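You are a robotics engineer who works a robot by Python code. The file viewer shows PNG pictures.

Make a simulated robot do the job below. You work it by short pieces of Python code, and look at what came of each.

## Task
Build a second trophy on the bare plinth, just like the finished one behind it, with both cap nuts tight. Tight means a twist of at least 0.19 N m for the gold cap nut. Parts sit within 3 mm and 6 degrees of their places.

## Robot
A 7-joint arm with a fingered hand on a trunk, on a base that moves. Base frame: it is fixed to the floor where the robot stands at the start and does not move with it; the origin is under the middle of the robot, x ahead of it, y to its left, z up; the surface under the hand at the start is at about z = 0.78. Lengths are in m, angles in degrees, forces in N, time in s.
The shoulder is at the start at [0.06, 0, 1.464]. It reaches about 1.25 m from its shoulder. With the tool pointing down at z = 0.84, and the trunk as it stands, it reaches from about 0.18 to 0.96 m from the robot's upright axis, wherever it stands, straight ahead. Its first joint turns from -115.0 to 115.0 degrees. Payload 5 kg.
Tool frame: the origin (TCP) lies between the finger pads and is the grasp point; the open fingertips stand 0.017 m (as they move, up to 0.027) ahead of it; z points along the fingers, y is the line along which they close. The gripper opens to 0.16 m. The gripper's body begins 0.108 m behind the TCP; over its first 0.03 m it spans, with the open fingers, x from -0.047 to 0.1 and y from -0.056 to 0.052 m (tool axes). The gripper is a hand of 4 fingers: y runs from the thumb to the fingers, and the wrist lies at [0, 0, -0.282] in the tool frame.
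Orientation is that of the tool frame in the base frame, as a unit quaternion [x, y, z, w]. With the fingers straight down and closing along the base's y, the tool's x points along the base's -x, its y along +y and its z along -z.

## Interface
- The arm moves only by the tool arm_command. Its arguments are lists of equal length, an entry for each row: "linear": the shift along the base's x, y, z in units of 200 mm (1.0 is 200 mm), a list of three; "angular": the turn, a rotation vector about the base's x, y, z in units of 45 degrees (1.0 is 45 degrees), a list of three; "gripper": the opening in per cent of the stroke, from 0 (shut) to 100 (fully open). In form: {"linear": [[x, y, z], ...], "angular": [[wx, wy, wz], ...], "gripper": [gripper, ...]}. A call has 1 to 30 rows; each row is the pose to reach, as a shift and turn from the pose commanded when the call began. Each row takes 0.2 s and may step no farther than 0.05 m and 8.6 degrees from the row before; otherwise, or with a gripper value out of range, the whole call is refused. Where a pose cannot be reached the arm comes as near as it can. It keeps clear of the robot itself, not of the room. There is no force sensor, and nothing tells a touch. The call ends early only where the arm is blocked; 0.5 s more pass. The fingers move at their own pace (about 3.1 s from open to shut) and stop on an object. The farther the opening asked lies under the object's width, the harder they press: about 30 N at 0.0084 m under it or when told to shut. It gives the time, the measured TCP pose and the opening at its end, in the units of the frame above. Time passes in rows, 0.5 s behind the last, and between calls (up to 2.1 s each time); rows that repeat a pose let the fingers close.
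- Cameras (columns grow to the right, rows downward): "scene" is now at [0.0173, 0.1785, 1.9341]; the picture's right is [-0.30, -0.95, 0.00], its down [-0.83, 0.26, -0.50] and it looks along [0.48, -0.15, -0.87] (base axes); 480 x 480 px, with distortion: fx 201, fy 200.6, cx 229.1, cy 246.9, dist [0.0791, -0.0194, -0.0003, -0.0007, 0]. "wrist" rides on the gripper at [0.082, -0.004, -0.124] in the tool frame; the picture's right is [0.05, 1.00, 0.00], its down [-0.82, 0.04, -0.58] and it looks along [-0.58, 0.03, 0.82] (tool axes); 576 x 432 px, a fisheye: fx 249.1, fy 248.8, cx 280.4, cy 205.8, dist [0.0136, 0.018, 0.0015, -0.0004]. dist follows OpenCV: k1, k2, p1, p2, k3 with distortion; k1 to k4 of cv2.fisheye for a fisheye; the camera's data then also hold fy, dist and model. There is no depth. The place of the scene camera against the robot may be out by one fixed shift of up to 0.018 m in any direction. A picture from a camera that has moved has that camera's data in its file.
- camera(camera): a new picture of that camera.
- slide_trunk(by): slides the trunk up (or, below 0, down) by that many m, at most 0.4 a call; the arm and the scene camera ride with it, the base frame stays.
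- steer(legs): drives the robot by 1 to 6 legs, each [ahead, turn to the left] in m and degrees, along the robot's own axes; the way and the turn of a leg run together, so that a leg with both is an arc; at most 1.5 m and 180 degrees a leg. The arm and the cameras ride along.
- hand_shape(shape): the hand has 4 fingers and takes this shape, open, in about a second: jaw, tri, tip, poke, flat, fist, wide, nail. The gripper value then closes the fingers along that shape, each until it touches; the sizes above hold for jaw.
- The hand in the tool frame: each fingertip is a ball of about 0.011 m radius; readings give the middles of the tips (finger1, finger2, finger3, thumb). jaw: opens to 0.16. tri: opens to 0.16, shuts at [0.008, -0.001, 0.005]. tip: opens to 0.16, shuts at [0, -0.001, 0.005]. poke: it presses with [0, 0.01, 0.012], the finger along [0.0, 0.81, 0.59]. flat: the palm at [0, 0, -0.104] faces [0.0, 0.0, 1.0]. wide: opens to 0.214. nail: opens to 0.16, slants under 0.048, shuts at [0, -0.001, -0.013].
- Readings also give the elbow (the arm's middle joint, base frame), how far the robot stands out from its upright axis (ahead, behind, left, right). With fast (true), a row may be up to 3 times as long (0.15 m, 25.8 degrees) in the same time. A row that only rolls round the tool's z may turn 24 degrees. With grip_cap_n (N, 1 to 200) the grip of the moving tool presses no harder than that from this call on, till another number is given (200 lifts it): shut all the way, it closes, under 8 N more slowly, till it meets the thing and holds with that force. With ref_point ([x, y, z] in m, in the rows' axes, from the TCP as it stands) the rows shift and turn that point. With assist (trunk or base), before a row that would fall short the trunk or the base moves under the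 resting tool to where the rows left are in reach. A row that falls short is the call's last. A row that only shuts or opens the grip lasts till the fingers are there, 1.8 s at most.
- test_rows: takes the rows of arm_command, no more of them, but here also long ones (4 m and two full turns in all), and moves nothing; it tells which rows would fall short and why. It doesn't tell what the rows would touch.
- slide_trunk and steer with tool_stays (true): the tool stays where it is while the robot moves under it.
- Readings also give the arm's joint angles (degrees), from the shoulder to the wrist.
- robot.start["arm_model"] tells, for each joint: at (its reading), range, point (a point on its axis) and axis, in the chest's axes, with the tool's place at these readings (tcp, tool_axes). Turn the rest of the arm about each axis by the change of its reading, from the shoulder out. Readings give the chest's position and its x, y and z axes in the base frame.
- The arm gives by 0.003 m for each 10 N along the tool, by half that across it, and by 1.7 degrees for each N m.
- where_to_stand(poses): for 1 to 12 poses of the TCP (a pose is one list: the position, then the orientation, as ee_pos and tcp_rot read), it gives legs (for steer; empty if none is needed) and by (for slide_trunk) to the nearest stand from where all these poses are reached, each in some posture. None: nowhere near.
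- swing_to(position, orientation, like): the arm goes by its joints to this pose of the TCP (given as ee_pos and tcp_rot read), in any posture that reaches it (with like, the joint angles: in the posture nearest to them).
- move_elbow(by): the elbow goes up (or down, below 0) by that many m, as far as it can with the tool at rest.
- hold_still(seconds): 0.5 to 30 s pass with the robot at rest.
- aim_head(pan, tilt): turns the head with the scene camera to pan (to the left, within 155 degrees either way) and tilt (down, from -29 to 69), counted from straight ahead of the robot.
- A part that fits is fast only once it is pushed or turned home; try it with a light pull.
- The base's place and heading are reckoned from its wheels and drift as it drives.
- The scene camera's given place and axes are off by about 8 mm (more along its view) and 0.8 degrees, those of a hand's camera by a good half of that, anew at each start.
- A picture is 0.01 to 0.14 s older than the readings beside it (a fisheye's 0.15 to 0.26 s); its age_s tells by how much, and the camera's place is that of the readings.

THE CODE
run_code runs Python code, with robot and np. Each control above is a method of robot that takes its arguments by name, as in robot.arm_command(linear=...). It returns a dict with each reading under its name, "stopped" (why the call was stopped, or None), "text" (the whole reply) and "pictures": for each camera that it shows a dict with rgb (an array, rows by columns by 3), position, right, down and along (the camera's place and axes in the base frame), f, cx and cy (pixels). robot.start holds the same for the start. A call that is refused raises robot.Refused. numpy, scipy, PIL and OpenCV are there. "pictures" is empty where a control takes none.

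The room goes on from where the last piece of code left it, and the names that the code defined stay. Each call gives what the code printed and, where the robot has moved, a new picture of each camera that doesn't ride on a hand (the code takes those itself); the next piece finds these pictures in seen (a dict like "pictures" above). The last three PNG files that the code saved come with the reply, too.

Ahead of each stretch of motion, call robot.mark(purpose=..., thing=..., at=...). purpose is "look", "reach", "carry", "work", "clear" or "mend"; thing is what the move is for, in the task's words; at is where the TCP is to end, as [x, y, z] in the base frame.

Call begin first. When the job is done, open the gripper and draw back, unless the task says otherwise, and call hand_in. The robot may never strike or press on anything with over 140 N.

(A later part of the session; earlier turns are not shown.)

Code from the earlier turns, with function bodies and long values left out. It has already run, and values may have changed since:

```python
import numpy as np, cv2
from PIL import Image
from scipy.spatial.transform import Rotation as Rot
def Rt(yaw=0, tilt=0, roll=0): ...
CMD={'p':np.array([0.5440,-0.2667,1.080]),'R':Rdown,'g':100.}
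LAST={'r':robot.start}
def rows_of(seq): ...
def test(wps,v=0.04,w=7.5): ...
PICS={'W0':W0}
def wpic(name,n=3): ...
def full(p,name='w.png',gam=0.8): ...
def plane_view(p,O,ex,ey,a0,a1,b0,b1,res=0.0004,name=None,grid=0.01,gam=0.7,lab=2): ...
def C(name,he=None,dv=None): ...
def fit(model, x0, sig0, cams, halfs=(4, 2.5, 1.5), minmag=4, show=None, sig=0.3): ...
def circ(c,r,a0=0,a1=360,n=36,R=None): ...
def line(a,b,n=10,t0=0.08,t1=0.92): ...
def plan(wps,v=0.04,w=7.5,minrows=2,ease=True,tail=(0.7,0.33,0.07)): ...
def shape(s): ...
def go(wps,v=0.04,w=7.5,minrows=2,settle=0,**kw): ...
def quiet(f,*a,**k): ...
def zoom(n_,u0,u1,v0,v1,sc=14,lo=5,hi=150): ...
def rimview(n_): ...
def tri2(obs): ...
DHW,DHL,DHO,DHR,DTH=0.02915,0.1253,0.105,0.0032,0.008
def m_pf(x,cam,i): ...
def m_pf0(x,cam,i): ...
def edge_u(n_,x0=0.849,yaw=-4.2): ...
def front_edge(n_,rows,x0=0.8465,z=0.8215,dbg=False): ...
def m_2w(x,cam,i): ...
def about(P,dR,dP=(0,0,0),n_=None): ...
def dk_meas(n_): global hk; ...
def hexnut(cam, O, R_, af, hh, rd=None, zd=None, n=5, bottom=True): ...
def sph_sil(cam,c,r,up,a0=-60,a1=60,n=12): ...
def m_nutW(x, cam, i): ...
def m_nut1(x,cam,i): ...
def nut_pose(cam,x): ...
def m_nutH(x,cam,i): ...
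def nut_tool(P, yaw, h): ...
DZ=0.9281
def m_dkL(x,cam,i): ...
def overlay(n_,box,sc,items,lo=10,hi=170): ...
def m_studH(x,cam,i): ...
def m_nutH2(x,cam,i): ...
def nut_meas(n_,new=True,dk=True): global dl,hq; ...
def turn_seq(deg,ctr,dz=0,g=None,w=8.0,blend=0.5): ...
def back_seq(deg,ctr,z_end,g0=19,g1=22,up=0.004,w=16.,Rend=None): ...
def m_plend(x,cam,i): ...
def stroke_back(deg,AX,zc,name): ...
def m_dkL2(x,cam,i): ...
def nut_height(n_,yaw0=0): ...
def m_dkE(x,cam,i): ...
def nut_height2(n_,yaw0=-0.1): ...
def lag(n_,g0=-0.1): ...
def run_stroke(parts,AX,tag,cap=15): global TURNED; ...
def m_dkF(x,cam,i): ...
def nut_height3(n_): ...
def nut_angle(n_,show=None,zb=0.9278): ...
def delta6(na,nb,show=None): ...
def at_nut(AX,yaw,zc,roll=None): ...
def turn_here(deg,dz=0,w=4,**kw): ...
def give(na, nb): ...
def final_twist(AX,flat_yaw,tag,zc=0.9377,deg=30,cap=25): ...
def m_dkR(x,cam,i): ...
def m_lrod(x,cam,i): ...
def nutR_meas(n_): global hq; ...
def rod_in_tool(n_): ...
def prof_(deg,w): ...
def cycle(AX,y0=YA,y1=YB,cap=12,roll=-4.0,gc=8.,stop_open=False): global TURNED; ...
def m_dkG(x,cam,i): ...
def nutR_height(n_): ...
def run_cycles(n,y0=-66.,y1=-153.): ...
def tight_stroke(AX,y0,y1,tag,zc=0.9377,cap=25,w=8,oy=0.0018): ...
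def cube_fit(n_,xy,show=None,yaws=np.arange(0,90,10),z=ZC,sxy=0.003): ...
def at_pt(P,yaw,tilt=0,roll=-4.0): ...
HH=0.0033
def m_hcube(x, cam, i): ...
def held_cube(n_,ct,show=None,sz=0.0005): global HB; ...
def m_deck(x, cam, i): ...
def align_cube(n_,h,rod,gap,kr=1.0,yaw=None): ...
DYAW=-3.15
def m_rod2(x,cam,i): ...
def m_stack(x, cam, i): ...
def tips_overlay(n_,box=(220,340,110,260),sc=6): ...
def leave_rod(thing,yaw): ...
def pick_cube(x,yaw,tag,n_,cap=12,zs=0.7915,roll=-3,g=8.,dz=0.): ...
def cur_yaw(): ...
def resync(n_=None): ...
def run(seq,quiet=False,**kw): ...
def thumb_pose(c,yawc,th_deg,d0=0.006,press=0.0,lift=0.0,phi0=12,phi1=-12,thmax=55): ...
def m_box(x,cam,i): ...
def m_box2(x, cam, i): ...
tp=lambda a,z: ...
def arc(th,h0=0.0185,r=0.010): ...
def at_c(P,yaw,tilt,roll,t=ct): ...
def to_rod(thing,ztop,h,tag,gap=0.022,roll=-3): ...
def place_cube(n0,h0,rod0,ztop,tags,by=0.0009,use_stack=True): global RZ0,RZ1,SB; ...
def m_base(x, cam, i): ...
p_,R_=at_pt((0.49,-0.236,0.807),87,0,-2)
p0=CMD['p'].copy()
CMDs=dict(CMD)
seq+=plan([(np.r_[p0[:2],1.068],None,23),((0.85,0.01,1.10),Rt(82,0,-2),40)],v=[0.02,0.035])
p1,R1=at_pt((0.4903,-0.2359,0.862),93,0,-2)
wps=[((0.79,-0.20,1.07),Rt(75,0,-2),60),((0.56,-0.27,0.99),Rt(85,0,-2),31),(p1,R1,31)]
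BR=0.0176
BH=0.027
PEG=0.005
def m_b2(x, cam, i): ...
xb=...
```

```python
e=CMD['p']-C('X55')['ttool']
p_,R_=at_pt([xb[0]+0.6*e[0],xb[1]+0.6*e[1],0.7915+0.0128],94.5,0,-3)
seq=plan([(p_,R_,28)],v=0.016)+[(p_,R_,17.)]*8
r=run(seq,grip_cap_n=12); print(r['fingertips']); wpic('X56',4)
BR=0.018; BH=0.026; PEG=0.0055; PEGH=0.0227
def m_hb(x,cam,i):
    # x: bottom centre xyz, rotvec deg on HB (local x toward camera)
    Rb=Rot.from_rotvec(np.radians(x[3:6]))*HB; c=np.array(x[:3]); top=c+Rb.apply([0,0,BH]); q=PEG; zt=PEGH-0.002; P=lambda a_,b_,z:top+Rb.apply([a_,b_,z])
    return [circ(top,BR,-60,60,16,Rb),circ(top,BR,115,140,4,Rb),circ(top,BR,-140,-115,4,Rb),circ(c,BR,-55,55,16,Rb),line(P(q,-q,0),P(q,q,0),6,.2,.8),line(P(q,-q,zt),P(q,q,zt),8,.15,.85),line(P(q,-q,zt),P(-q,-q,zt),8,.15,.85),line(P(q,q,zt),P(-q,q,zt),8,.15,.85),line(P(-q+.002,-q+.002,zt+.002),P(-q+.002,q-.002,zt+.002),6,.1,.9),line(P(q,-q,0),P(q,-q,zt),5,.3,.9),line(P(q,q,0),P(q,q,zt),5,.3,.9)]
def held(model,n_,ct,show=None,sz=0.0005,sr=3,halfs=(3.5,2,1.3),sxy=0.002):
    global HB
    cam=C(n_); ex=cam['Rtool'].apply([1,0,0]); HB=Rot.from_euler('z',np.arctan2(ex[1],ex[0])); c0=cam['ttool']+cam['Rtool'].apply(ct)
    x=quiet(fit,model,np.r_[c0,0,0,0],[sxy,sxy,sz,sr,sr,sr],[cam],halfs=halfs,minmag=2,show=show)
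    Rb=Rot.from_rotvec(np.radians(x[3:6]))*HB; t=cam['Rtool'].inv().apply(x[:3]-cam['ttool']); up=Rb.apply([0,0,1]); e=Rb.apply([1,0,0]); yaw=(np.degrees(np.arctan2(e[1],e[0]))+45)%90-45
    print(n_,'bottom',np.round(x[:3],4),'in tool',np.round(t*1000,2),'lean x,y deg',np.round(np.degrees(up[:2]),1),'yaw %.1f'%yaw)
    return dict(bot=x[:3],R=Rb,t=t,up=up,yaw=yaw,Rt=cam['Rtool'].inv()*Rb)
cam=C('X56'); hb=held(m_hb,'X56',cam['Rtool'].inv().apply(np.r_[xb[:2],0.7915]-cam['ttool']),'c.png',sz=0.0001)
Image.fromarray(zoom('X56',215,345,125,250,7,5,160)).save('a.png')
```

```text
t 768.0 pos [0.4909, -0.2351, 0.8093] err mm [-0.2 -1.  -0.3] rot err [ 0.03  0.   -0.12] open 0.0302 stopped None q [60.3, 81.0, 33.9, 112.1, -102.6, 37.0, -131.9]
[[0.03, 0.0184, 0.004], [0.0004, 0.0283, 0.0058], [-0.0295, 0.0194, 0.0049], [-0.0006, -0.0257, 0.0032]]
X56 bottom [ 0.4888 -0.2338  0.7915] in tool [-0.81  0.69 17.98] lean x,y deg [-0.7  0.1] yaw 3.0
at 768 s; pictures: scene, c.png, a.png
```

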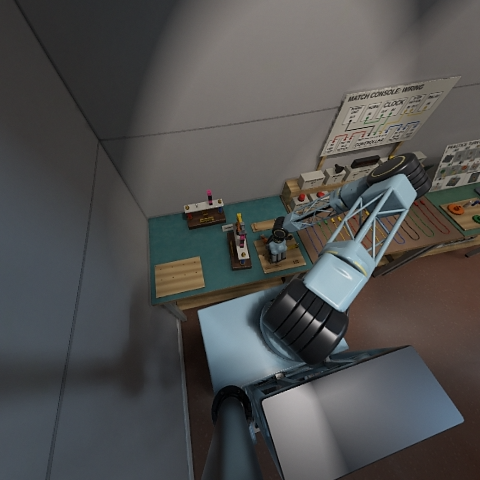

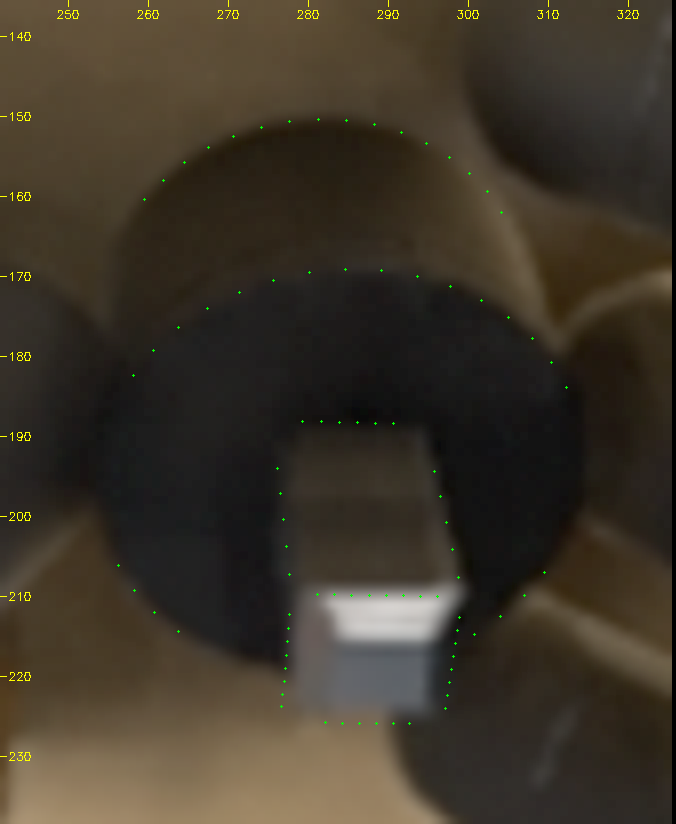

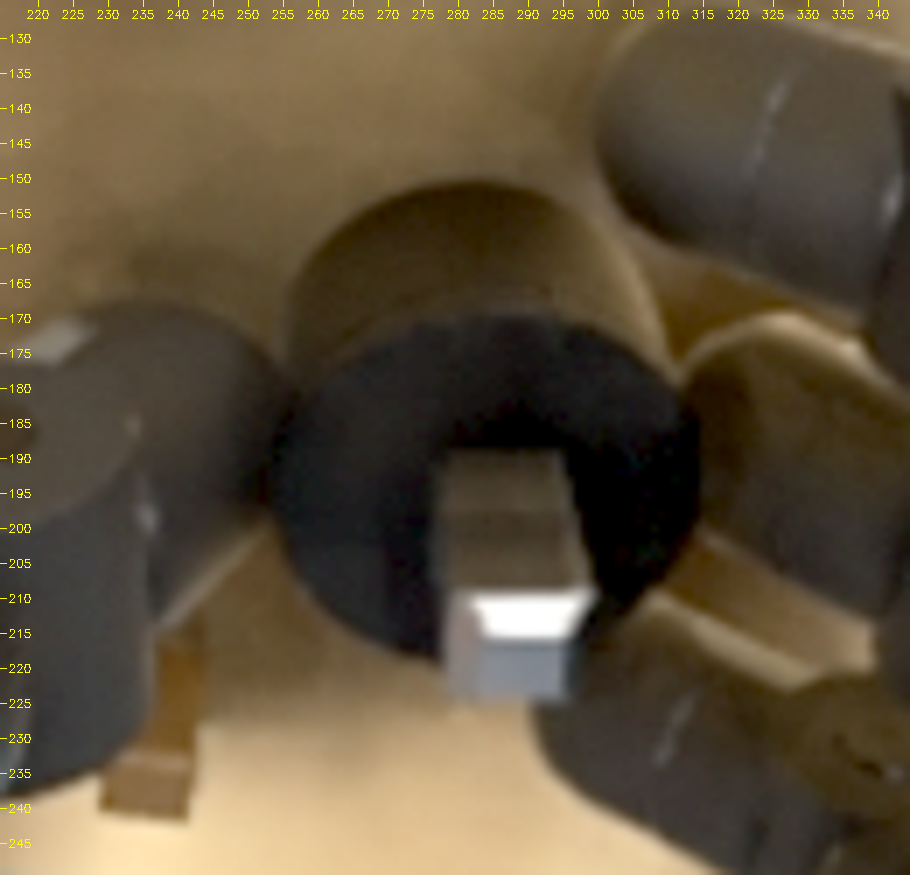

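```python
STD=np.array([0.9102,0.0410])+0.09*np.array([np.sin(np.radians(3.15)),np.cos(np.radians(3.15))]); print(STD)
SH=0.017
robot.mark(purpose='carry',thing='dark round base of the figure',at=[0.915,0.131,DZ+0.018])
t=hb['t']*[1,0,1]; R_=Rt(90+DYAW+1,0,-3); p_=np.r_[STD,DZ+SH+0.035]-R_.apply(t)
wps=[(CMD['p']+[0,0,0.05],None,None),((0.55,-0.265,0.98),Rt(90,0,-3),None),((0.77,-0.21,1.06),Rt(80,0,-3),None),((0.82,0.0,1.075),Rt(83,0,-3),None),((0.885,0.125,1.06),Rt(87,0,-3),None),(p_,R_,None)]
go(wps,v=[0.02,0.04,0.04,0.04,0.035,0.025],settle=2); wpic('X57',4); print(LAST['r']['fingertips'])
h57=held(m_hb,'X57',hb['t'],'c.png'); full(PICS['X57'],'a.png'); Image.fromarray(zoom('X57',225,335,90,240,7,5,200)).save('b.png')
```

```text
[0.9151 0.1309]
t 774.1 pos [0.9154, 0.129, 0.9977] err mm [-0.7 -1.  -0.4] rot err [-0.21 -0.08  0.21] open 0.028 stopped None q [12.9, 84.2, 54.2, 54.8, -60.9, 67.9, -144.6]
[[0.0301, 0.0216, 0.0062], [0.0002, 0.027, 0.0072], [-0.0307, 0.0213, 0.0062], [-0.0012, -0.028, 0.0037]]
X57 bottom [0.9152 0.13   0.9799] in tool [-0.08 -0.89 18.55] lean x,y deg [ 0.3 -0.2] yaw -1.2
at 774 s; pictures: scene, c.png, a.png, b.png
```

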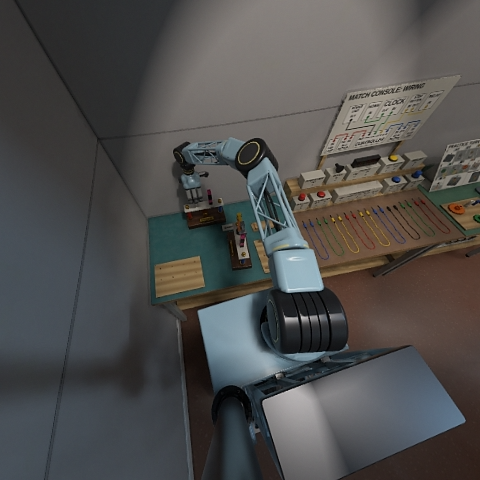

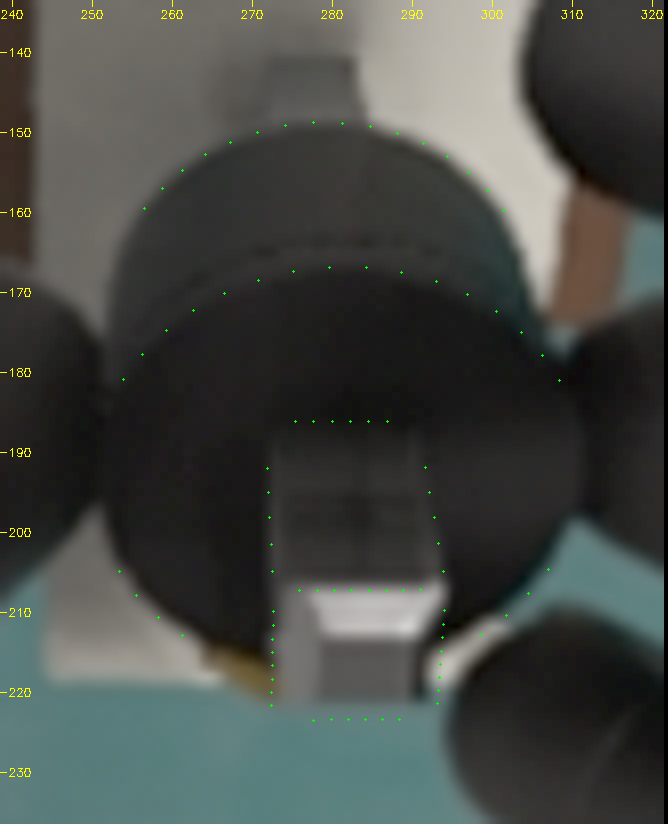

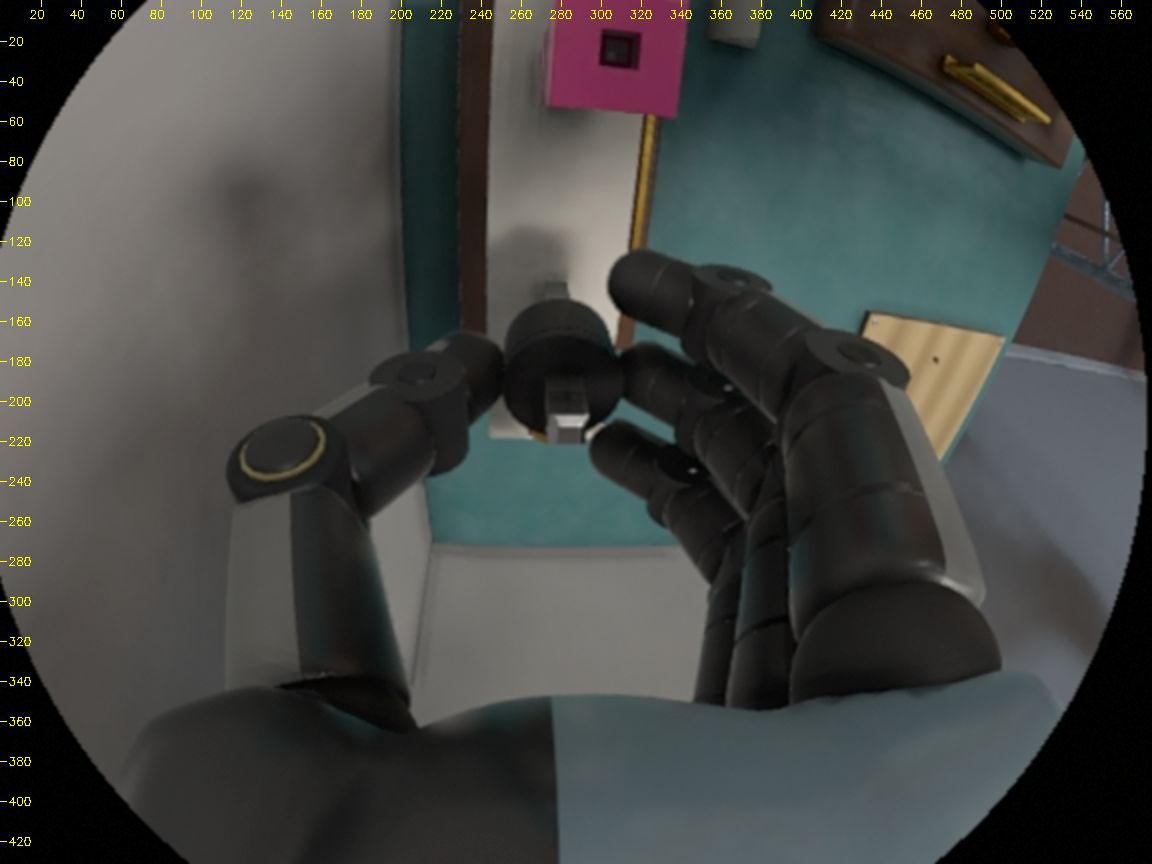

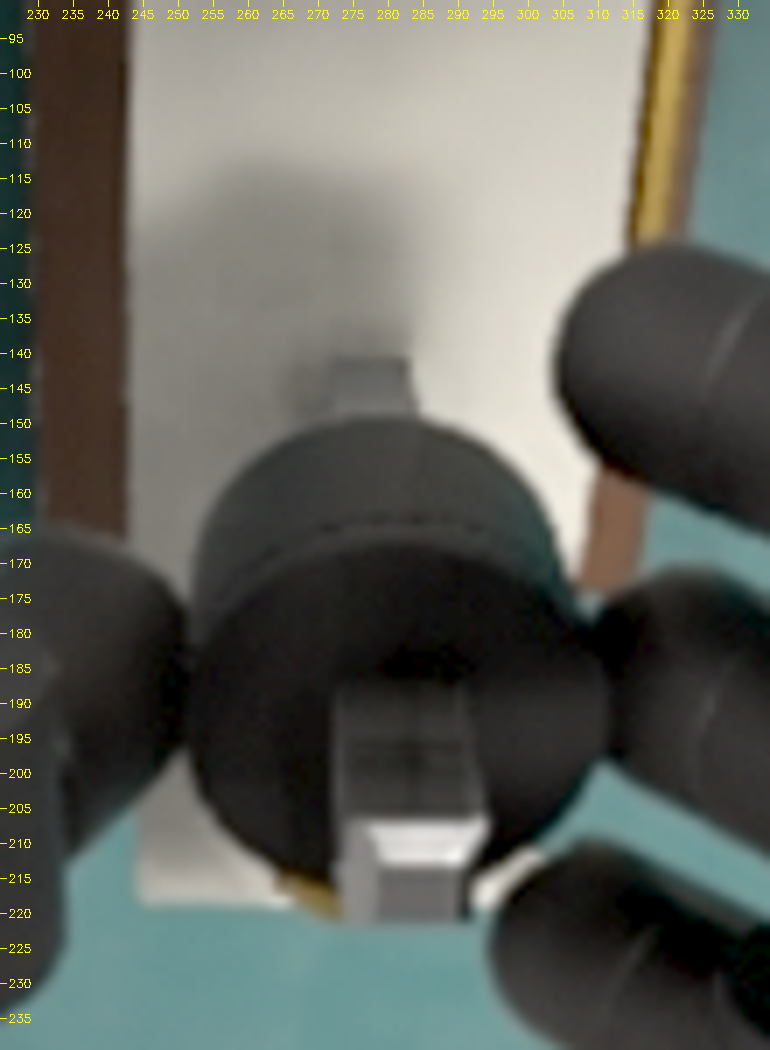

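```python
def m_stud(x,cam,i):
    # x: cx,cy,half,height ; camera on the -y side
    Rb=Rot.from_euler('z',DYAW,degrees=True); q=x[2]; P=lambda a,b,z:np.array([x[0]+x[4+2*i],x[1]+x[5+2*i],DZ])+Rb.apply([a,b,z]); zt=x[3]-0.0025
    return [line(P(-q,-q,0),P(q,-q,0),6,.2,.8),line(P(-q,-q,zt),P(q,-q,zt),6,.2,.8),line(P(-q,-q,0),P(-q,-q,zt),6,.1,.9),line(P(-q+.0025,q-.0025,x[3]),P(q-.0025,q-.0025,x[3]),5,.1,.9),line(P(-q+.0025,-q+.0025,x[3]),P(q-.0025,-q+.0025,x[3]),5,.1,.9)]
names=['X7','X26','X41','X44']
xs=fit(m_stud,[0.9151,0.1309,0.0053,0.018]+[0]*8,[.002,.002,.001,.004]+[.001]*8,[C(n) for n in names],halfs=(2.5,1.5,1.2),minmag=2,show='a.png')
def m_ref(x,cam,i):
    # x: stud xy, yaw : deck long edges + left end + stud's front edge (optional)
    Rb=Rot.from_euler('z',x[2],degrees=True); P=lambda a,b,z=0:np.array([x[0],x[1],DZ])+Rb.apply([a,b,z]); e=DHL-0.045; q=0.0053; out=[]
    if 'L' in REF: out+=[line(P(DHW,-0.085),P(DHW,REFY[0]),14,.02,.98),line(P(-DHW,-0.065),P(-DHW,REFY[1]),10,.02,.98)]
    if 'E' in REF: out+=[line(P(DHW,e),P(DHW-0.014,e),6,.15,.95)]
    if 'S' in REF: out+=[line(P(-q,-q),P(q,-q),6,.2,.8),line(P(-q,-q),P(-q,-q,0.012),4),line(P(q,-q),P(q,-q,0.012),4)]
    return out
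REFY=(0.005,-0.025)
for REF in ('LE','S'): fit(m_ref,[STD[0],STD[1],DYAW],[.003,.003,1 if REF=='LE' else .05],[C('X57')],halfs=(3,2,1.2),minmag=2,show='b.png' if REF=='LE' else None)
def m_top(x,cam,i):
    Rb=Rot.from_euler('z',x[3],degrees=True); P=lambda a,b:np.array(x[:3])+Rb.apply([a,b,0]); h=0.011; q=HH
    hs=[P(a*q,b*q) for a,b in ((1,1),(-1,1),(-1,-1),(1,-1))]
    return [line(P(-h,h),P(h,h),10),line(P(h,h),P(h,-0.004),8),line(P(-h,h),P(-h,-0.004),8)]+[line(hs[k],hs[(k+1)%4],4,.25,.75) for k in range(4)]
fit(m_top,[0.9102,0.041,1.0381,DYAW],[.003,.003,.003,3],[C('X57')],halfs=(6,3,1.5),minmag=2,show='c.png');
```

```text
fit [0.91461, 0.1308, 0.00499, 0.0224, -0.00078, 0.00054, -0.0002, 0.00077, 0.00023, -0.00017, 0.00063, -0.00117] sd [0.00051, 0.00053, 0.00012, 0.00038, 0.00053, 0.00051, 0.00053, 0.00051, 0.00053, 0.00051, 0.00054, 0.00052] n 109 med 0.13
fit [0.91376, 0.13092, -3.01839] sd [0.00021, 0.00029, 0.23036] n 30 med 0.09
fit [0.91416, 0.13119, -3.14999] sd [0.00022, 0.0002, 0.05] n 13 med 0.12
fit [0.90917, 0.04073, 1.03848, -3.0436] sd [7e-05, 5e-05, 0.00036, 0.47265] n 39 med 0.12
at 774 s; pictures: a.png, b.png, c.png
```

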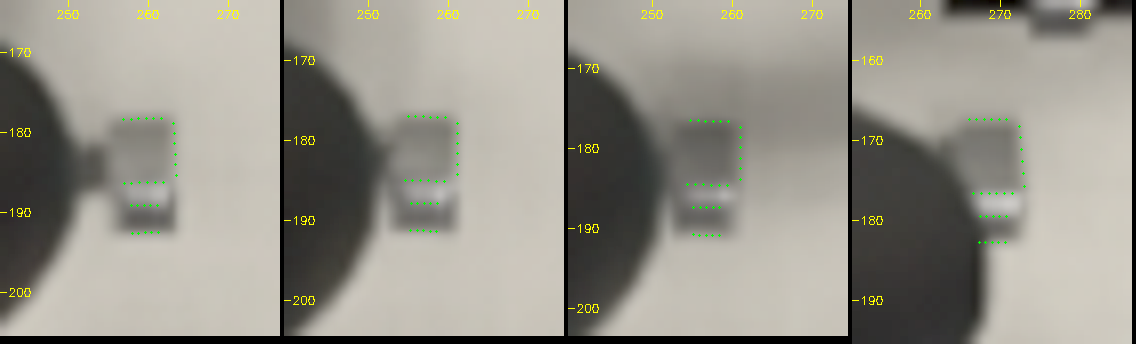

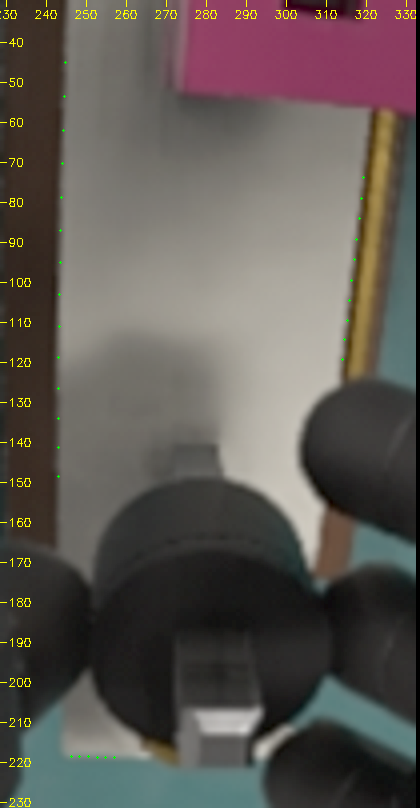

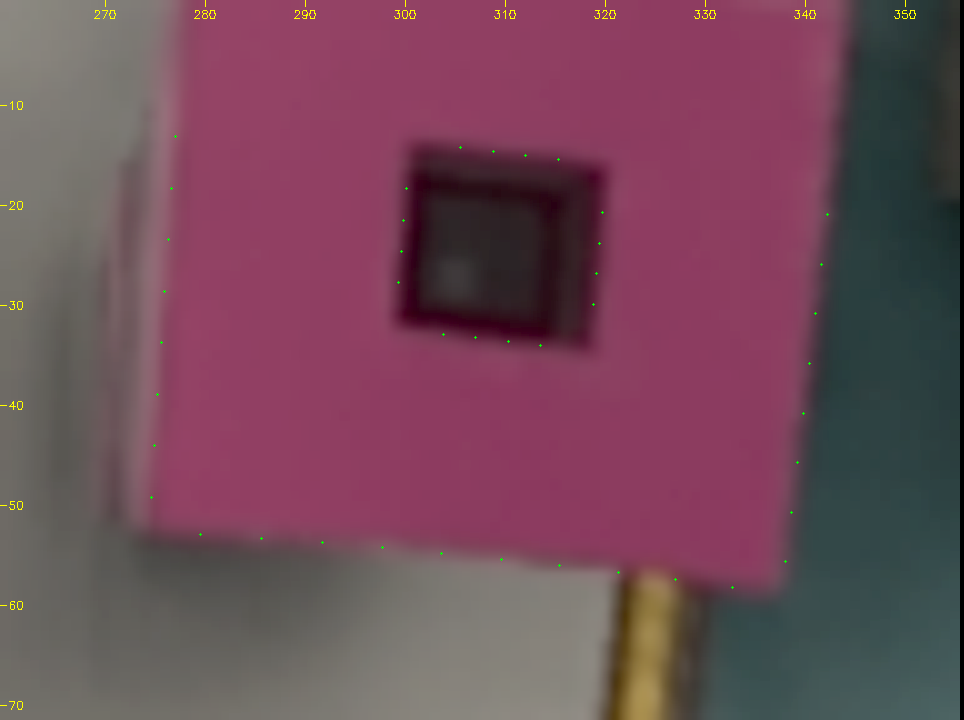

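```python
SH=0.022
def align(n_,h,tgt,z,kr=0.6,dyaw=None):
    dy=(DYAW-h['yaw'])*kr if dyaw is None else dyaw
    dR=Rot.from_rotvec(np.r_[kr*np.cross(h['up'],[0,0,1])[:2],np.radians(dy)])
    return about(h['bot'],dR,np.r_[tgt[:2],z]-h['bot'],n_)
p_,R_=align('X57',h57,(0.9140,0.1316),DZ+SH+0.003,dyaw=-1.2)
go([(p_,R_,None)],v=0.012,settle=2); wpic('X58',4); h58=held(m_hb,'X58',h57['t'],None,sz=0.0003)
REF='LE'; REFY=(-0.005,-0.035); xr=fit(m_ref,[0.914,0.131,DYAW],[.003,.003,1],[C('X58')],halfs=(3,2,1.2),minmag=2,show='b.png')
full(PICS['X58'],'a.png')
```

```text
t 775.3 pos [0.9153, 0.1327, 0.9727] err mm [0.6 1.1 1.4] rot err [-0.04  0.18  0.19] open 0.028 stopped None q [12.0, 86.0, 53.2, 53.4, -60.9, 66.6, -144.0]
X58 bottom [0.9142 0.1327 0.9528] in tool [-0.23 -0.9  18.74] lean x,y deg [ 0.1 -0.2] yaw -1.0
fit [0.91473, 0.13119, -3.15683] sd [0.00022, 0.00027, 0.22971] n 30 med 0.08
at 775 s; pictures: scene, b.png, a.png
```

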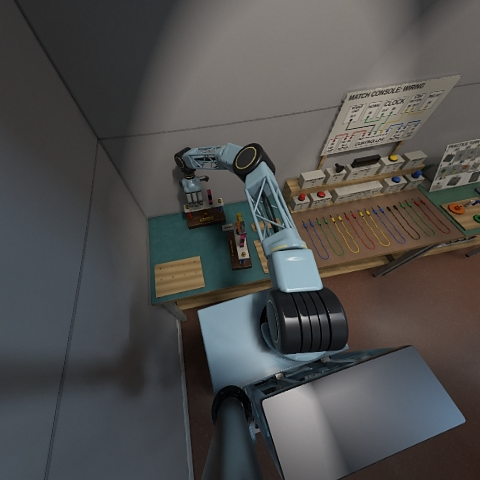

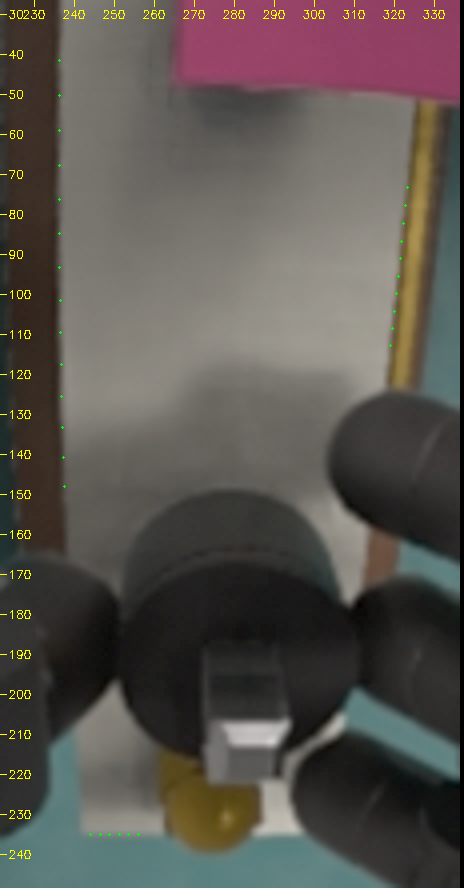

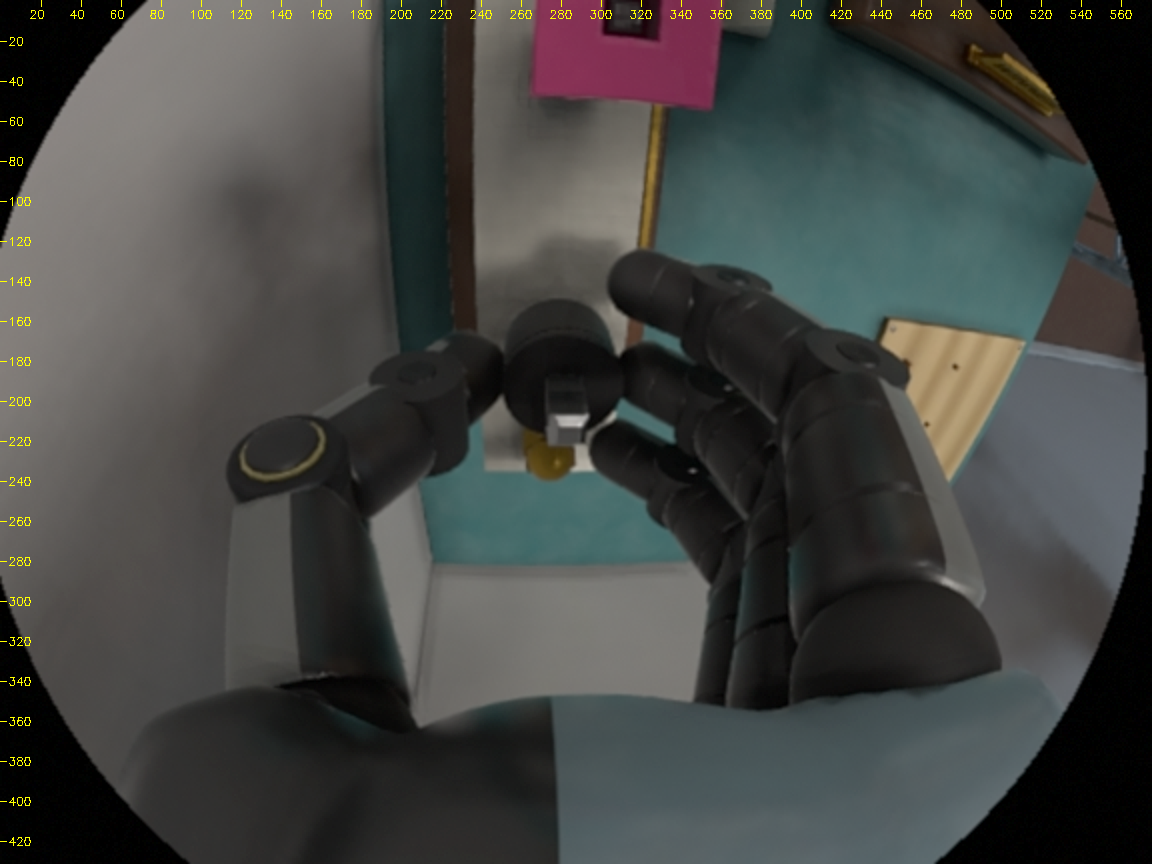

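```python
p_,R_=align('X58',h58,(0.9149,0.1320),DZ+SH-0.008,dyaw=-1.0)
go([(np.r_[p_[:2],CMD['p'][2]-0.001],R_,None),(p_,R_,None)],v=0.003,settle=1); wpic('X59',4); h59=held(m_hb,'X59',h58['t'],None,sz=0.0008)
REFY=(-0.01,-0.04); xr=fit(m_ref,[0.914,0.131,DYAW],[.003,.003,1],[C('X59')],halfs=(3,2,1.2),minmag=2)
Image.fromarray(np.hstack([zoom(n_,225,335,120,250,6,5,200) for n_ in ('X58','X59')])).save('a.png'); print(LAST['r']['fingertips'])
```

```text
t 777.1 pos [0.9144, 0.1305, 0.9616] err mm [-1.  -0.4  1. ] rot err [0.06 0.22 0.22] open 0.028 stopped None q [11.7, 86.8, 52.7, 52.5, -60.8, 66.0, -143.5]
X59 bottom [0.9143 0.1324 0.9414] in tool [-1.43 -0.8  19.21] lean x,y deg [-0.  -3.4] yaw -2.1
fit [0.91447, 0.13111, -3.18] sd [0.00024, 0.00028, 0.24631] n 30 med 0.15
[[0.0304, 0.0223, 0.0045], [-0.0002, 0.0255, 0.0069], [-0.0307, 0.0213, 0.0062], [-0.0006, -0.0274, 0.0034]]
at 777 s; pictures: scene, a.png
```

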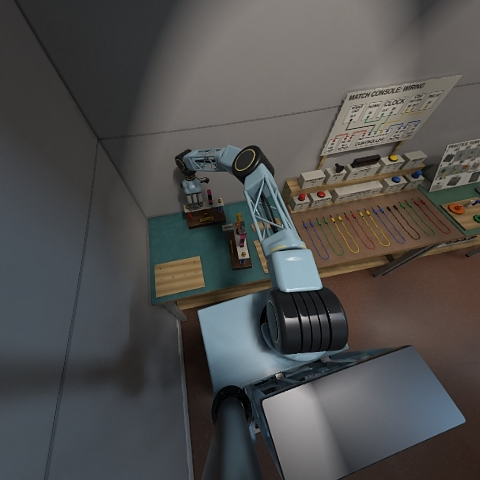

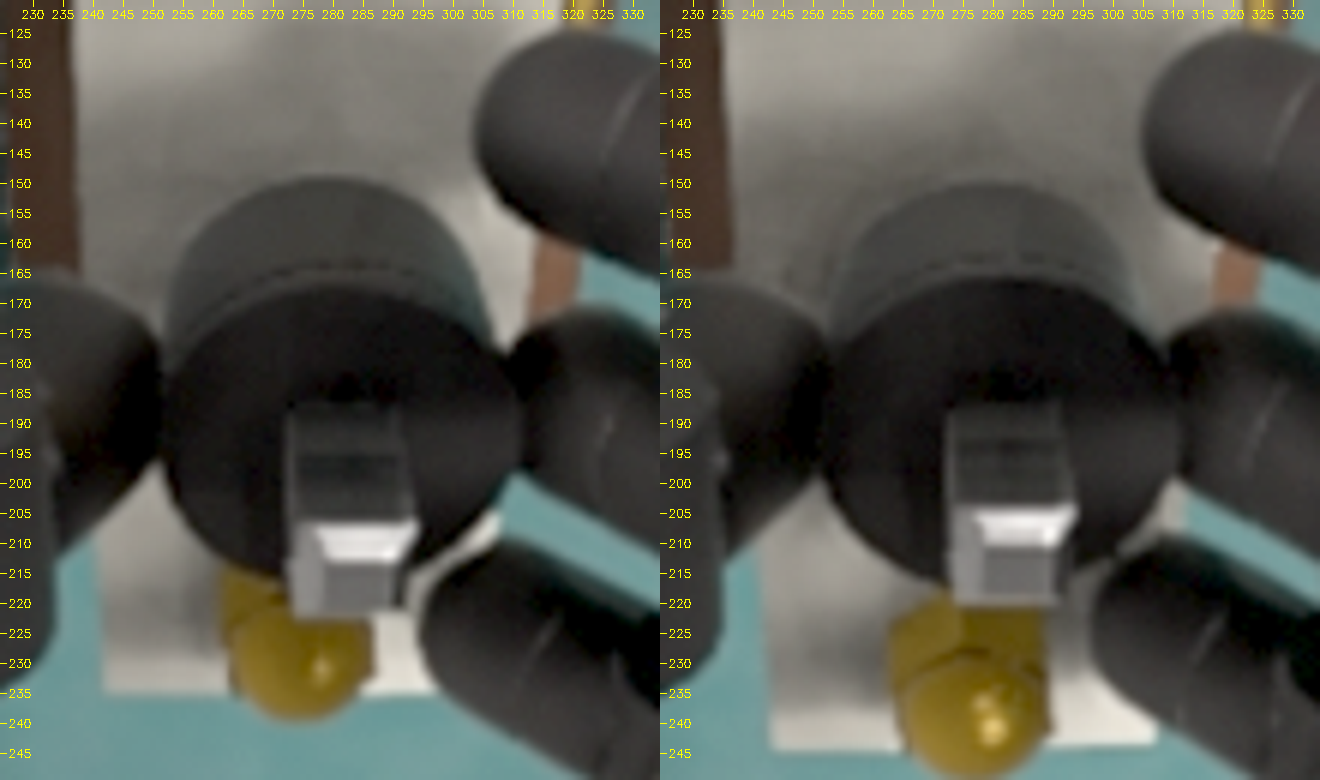

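```python
robot.mark(purpose='work',thing='dark round base: press it home on the stud',at=[0.915,0.132,DZ+0.017])
p_=CMD['p']+[0,0.0009,0]
go([(p_+[0,0,-0.003],None,None),(p_+[0,0,-0.0133-0.0035],None,None)],v=0.004,settle=2); wpic('X60',4); h60=held(m_hb,'X60',h59['t'],None,sz=0.0015)
REFY=(-0.015,-0.045); REF='L'; xr=fit(m_ref,[0.914,0.131,DYAW],[.003,.0001,1],[C('X60')],halfs=(3,2,1.2),minmag=2)
Image.fromarray(np.hstack([zoom(n_,225,335,120,250,6,5,200) for n_ in ('X59','X60')])).save('a.png'); print(LAST['r']['fingertips'])
```

```text
t 779.0 pos [0.9151, 0.1311, 0.9454] err mm [-0.3 -0.7  1.6] rot err [0.06 0.22 0.22] open 0.0272 stopped None q [11.2, 88.0, 52.2, 51.4, -60.8, 65.3, -143.8]
X60 bottom [0.9149 0.1316 0.9263] in tool [-0.17 -1.09 18.34] lean x,y deg [ 0.2 -0.1] yaw -3.3
fit [0.91502, 0.131, -3.13096] sd [0.00022, 0.0001, 0.22716] n 24 med 0.08
[[0.0301, 0.0236, 0.0068], [-0.0003, 0.0245, 0.0072], [-0.0298, 0.0221, 0.0059], [0.0003, -0.0277, 0.0039]]
at 779 s; pictures: scene, a.png
```

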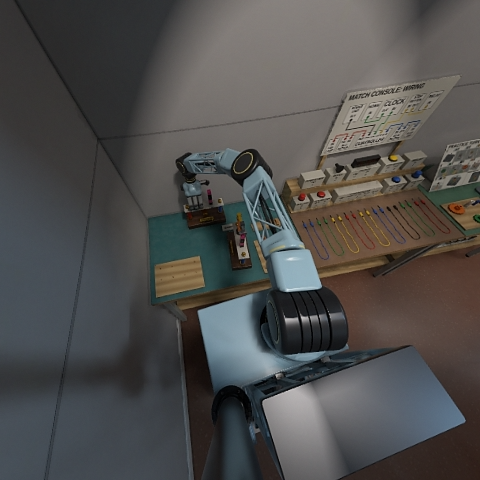

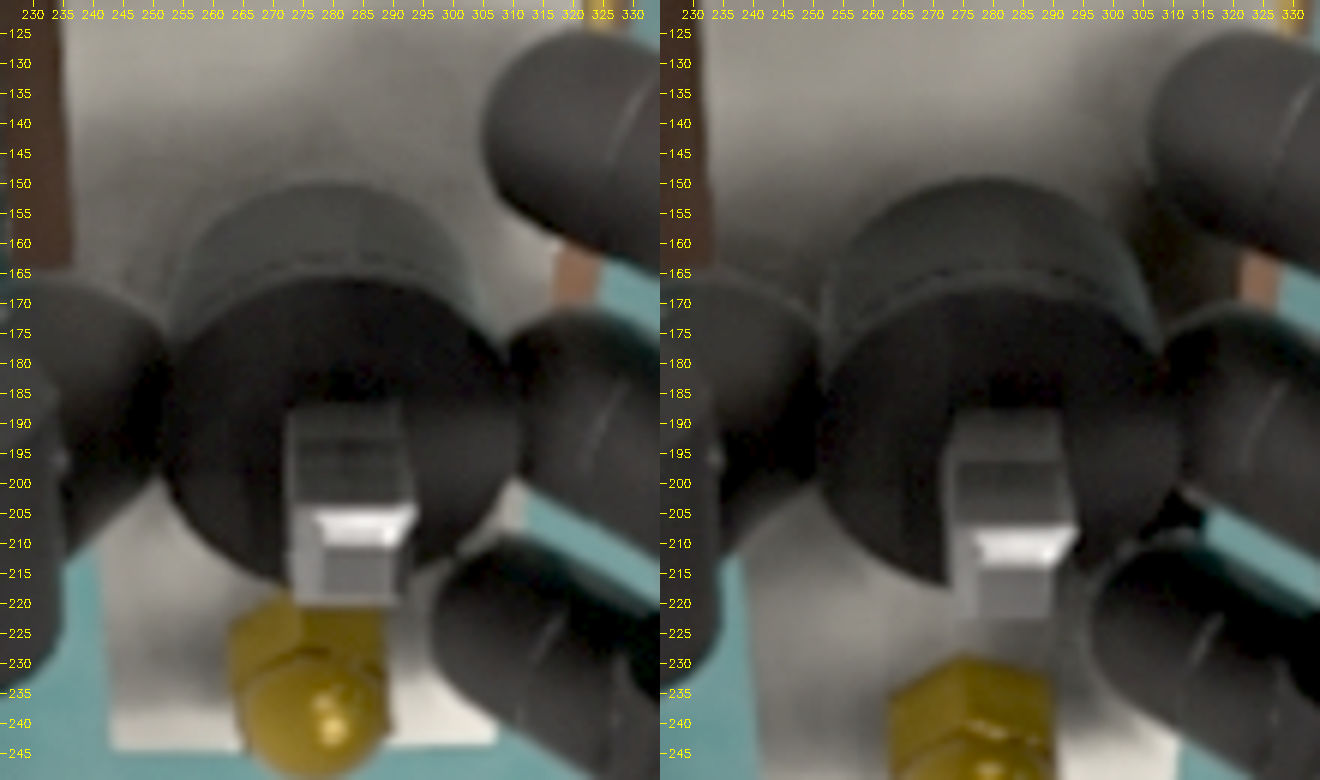

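```python
p0=CMD['p'].copy(); R0=CMD['R']
run([(p0+[0,0,-0.002],R0,17.),(p0+[0,0,-0.004],R0,17.),(p0+[0,0,-0.004],R0,17.)]); wpic('X61',3); h61=held(m_hb,'X61',h60['t'],None,sz=0.0015)
run([(p0+[0,0,0.0],R0,17.),(p0+[0,0,0.003],R0,17.),(p0+[0,0,0.0045],R0,17.),(p0+[0,0,0.0045],R0,17.)]); wpic('X62',3); h62=held(m_hb,'X62',h61['t'],None,sz=0.0015)
Image.fromarray(np.hstack([zoom(n_,225,335,120,250,5,5,200) for n_ in ('X60','X61','X62')])).save('a.png')
```

```text
t 780.1 pos [0.9153, 0.132, 0.9427] err mm [-0.1  0.2  2.9] rot err [0.06 0.22 0.22] open 0.0288 stopped None q [11.0, 88.2, 52.1, 51.1, -60.8, 65.2, -144.0]
X61 bottom [0.9149 0.1322 0.925 ] in tool [ 0.31 -0.33 16.86] lean x,y deg [0.3 0.4] yaw -3.7
t 781.8 pos [0.9152, 0.1303, 0.9495] err mm [-0.2 -1.5  1.2] rot err [0.06 0.22 0.22] open 0.0252 stopped None q [11.2, 87.6, 52.1, 51.7, -60.5, 65.4, -143.8]
X62 bottom [0.914  0.132  0.9309] in tool [-0.4  -0.15 18.41] lean x,y deg [ 0.3 -0.6] yaw -0.9
at 782 s; pictures: scene, a.png
```

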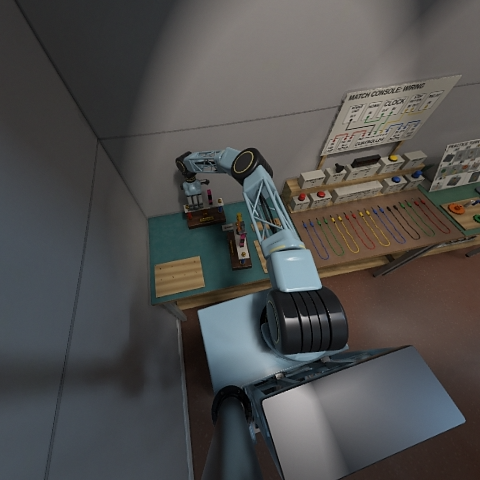

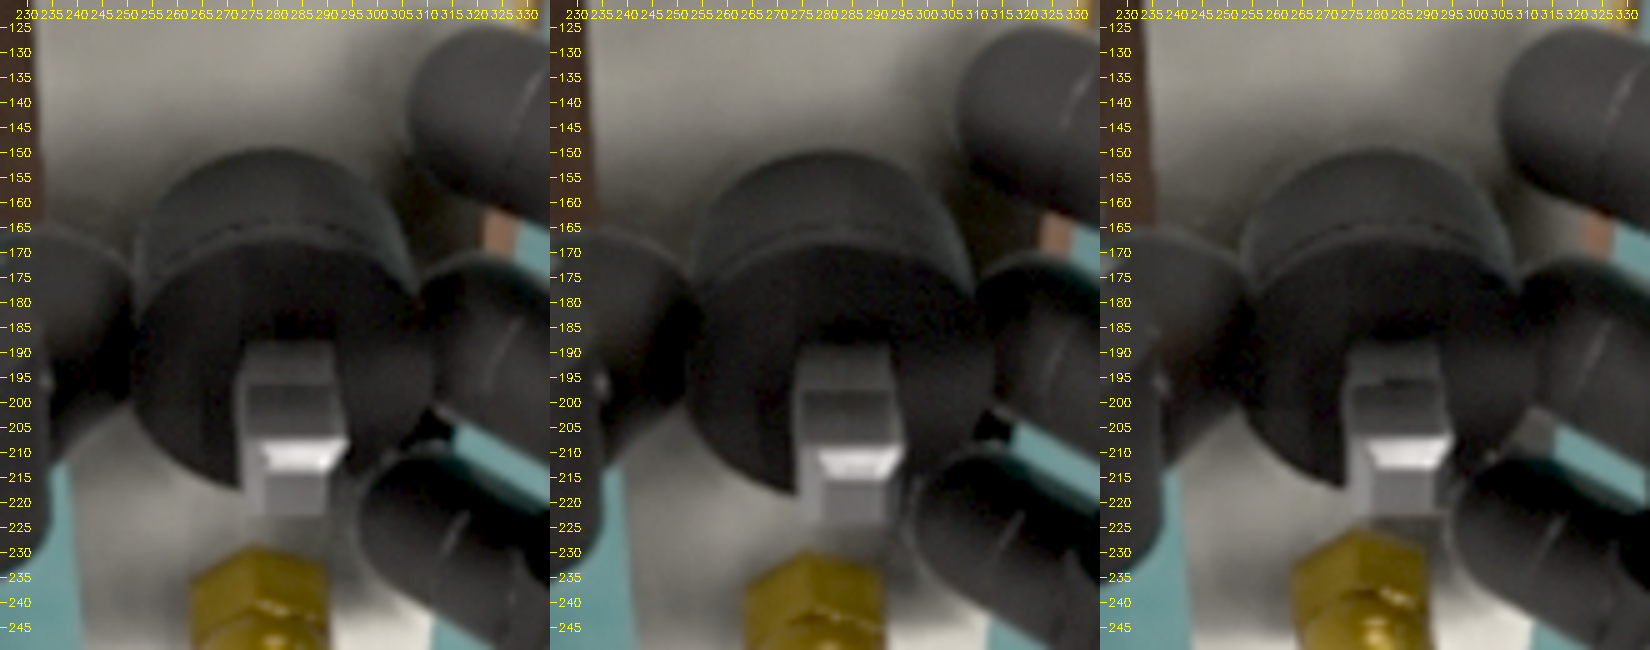

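```python
run([(p0+[0,0,0.002],R0,17.),(p0+[0,0,-0.0005],R0,17.),(p0+[0,0,-0.001],R0,17.)])
Image.fromarray(np.hstack([zoom('X55',95,175,120,260,6,5,200),zoom('W101',10,140,70,210,6,5,200)])).save('a.png')
Image.fromarray(np.hstack([zoom('W67',410,510,0,70,7,5,200),zoom('W85',410,525,125,195,7,5,200)])).save('b.png')
robot.mark(purpose='clear',thing='dark round base',at=[0.90,0.125,1.06])
p1=CMD['p'].copy(); seq=[(p1,CMD['R'],29.)]*3; CMDs=dict(CMD); CMD['g']=29.
seq+=plan([(p1+[0,0,0.05],None,29),((0.885,0.125,1.06),Rt(87,0,-3),25)],v=[0.025,0.035]); CMD.update(CMDs); run(seq+[seq[-1]]); wpic('X63',3); full(PICS['X63'],'c.png')
```

```text
t 782.8 pos [0.915, 0.1318, 0.9437] err mm [-0.4 -0.   0.9] rot err [0.06 0.38 0.22] open 0.0276 stopped None q [11.0, 88.1, 52.0, 51.2, -60.5, 65.3, -144.0]
t 785.8 pos [0.8851, 0.1248, 1.0606] err mm [ 0.1 -0.2  0.6] rot err [-0.16  0.17 -0.32] open 0.0414 stopped None q [16.8, 76.8, 54.6, 65.4, -58.7, 67.8, -139.7]
at 786 s; pictures: scene, a.png, b.png, c.png
```

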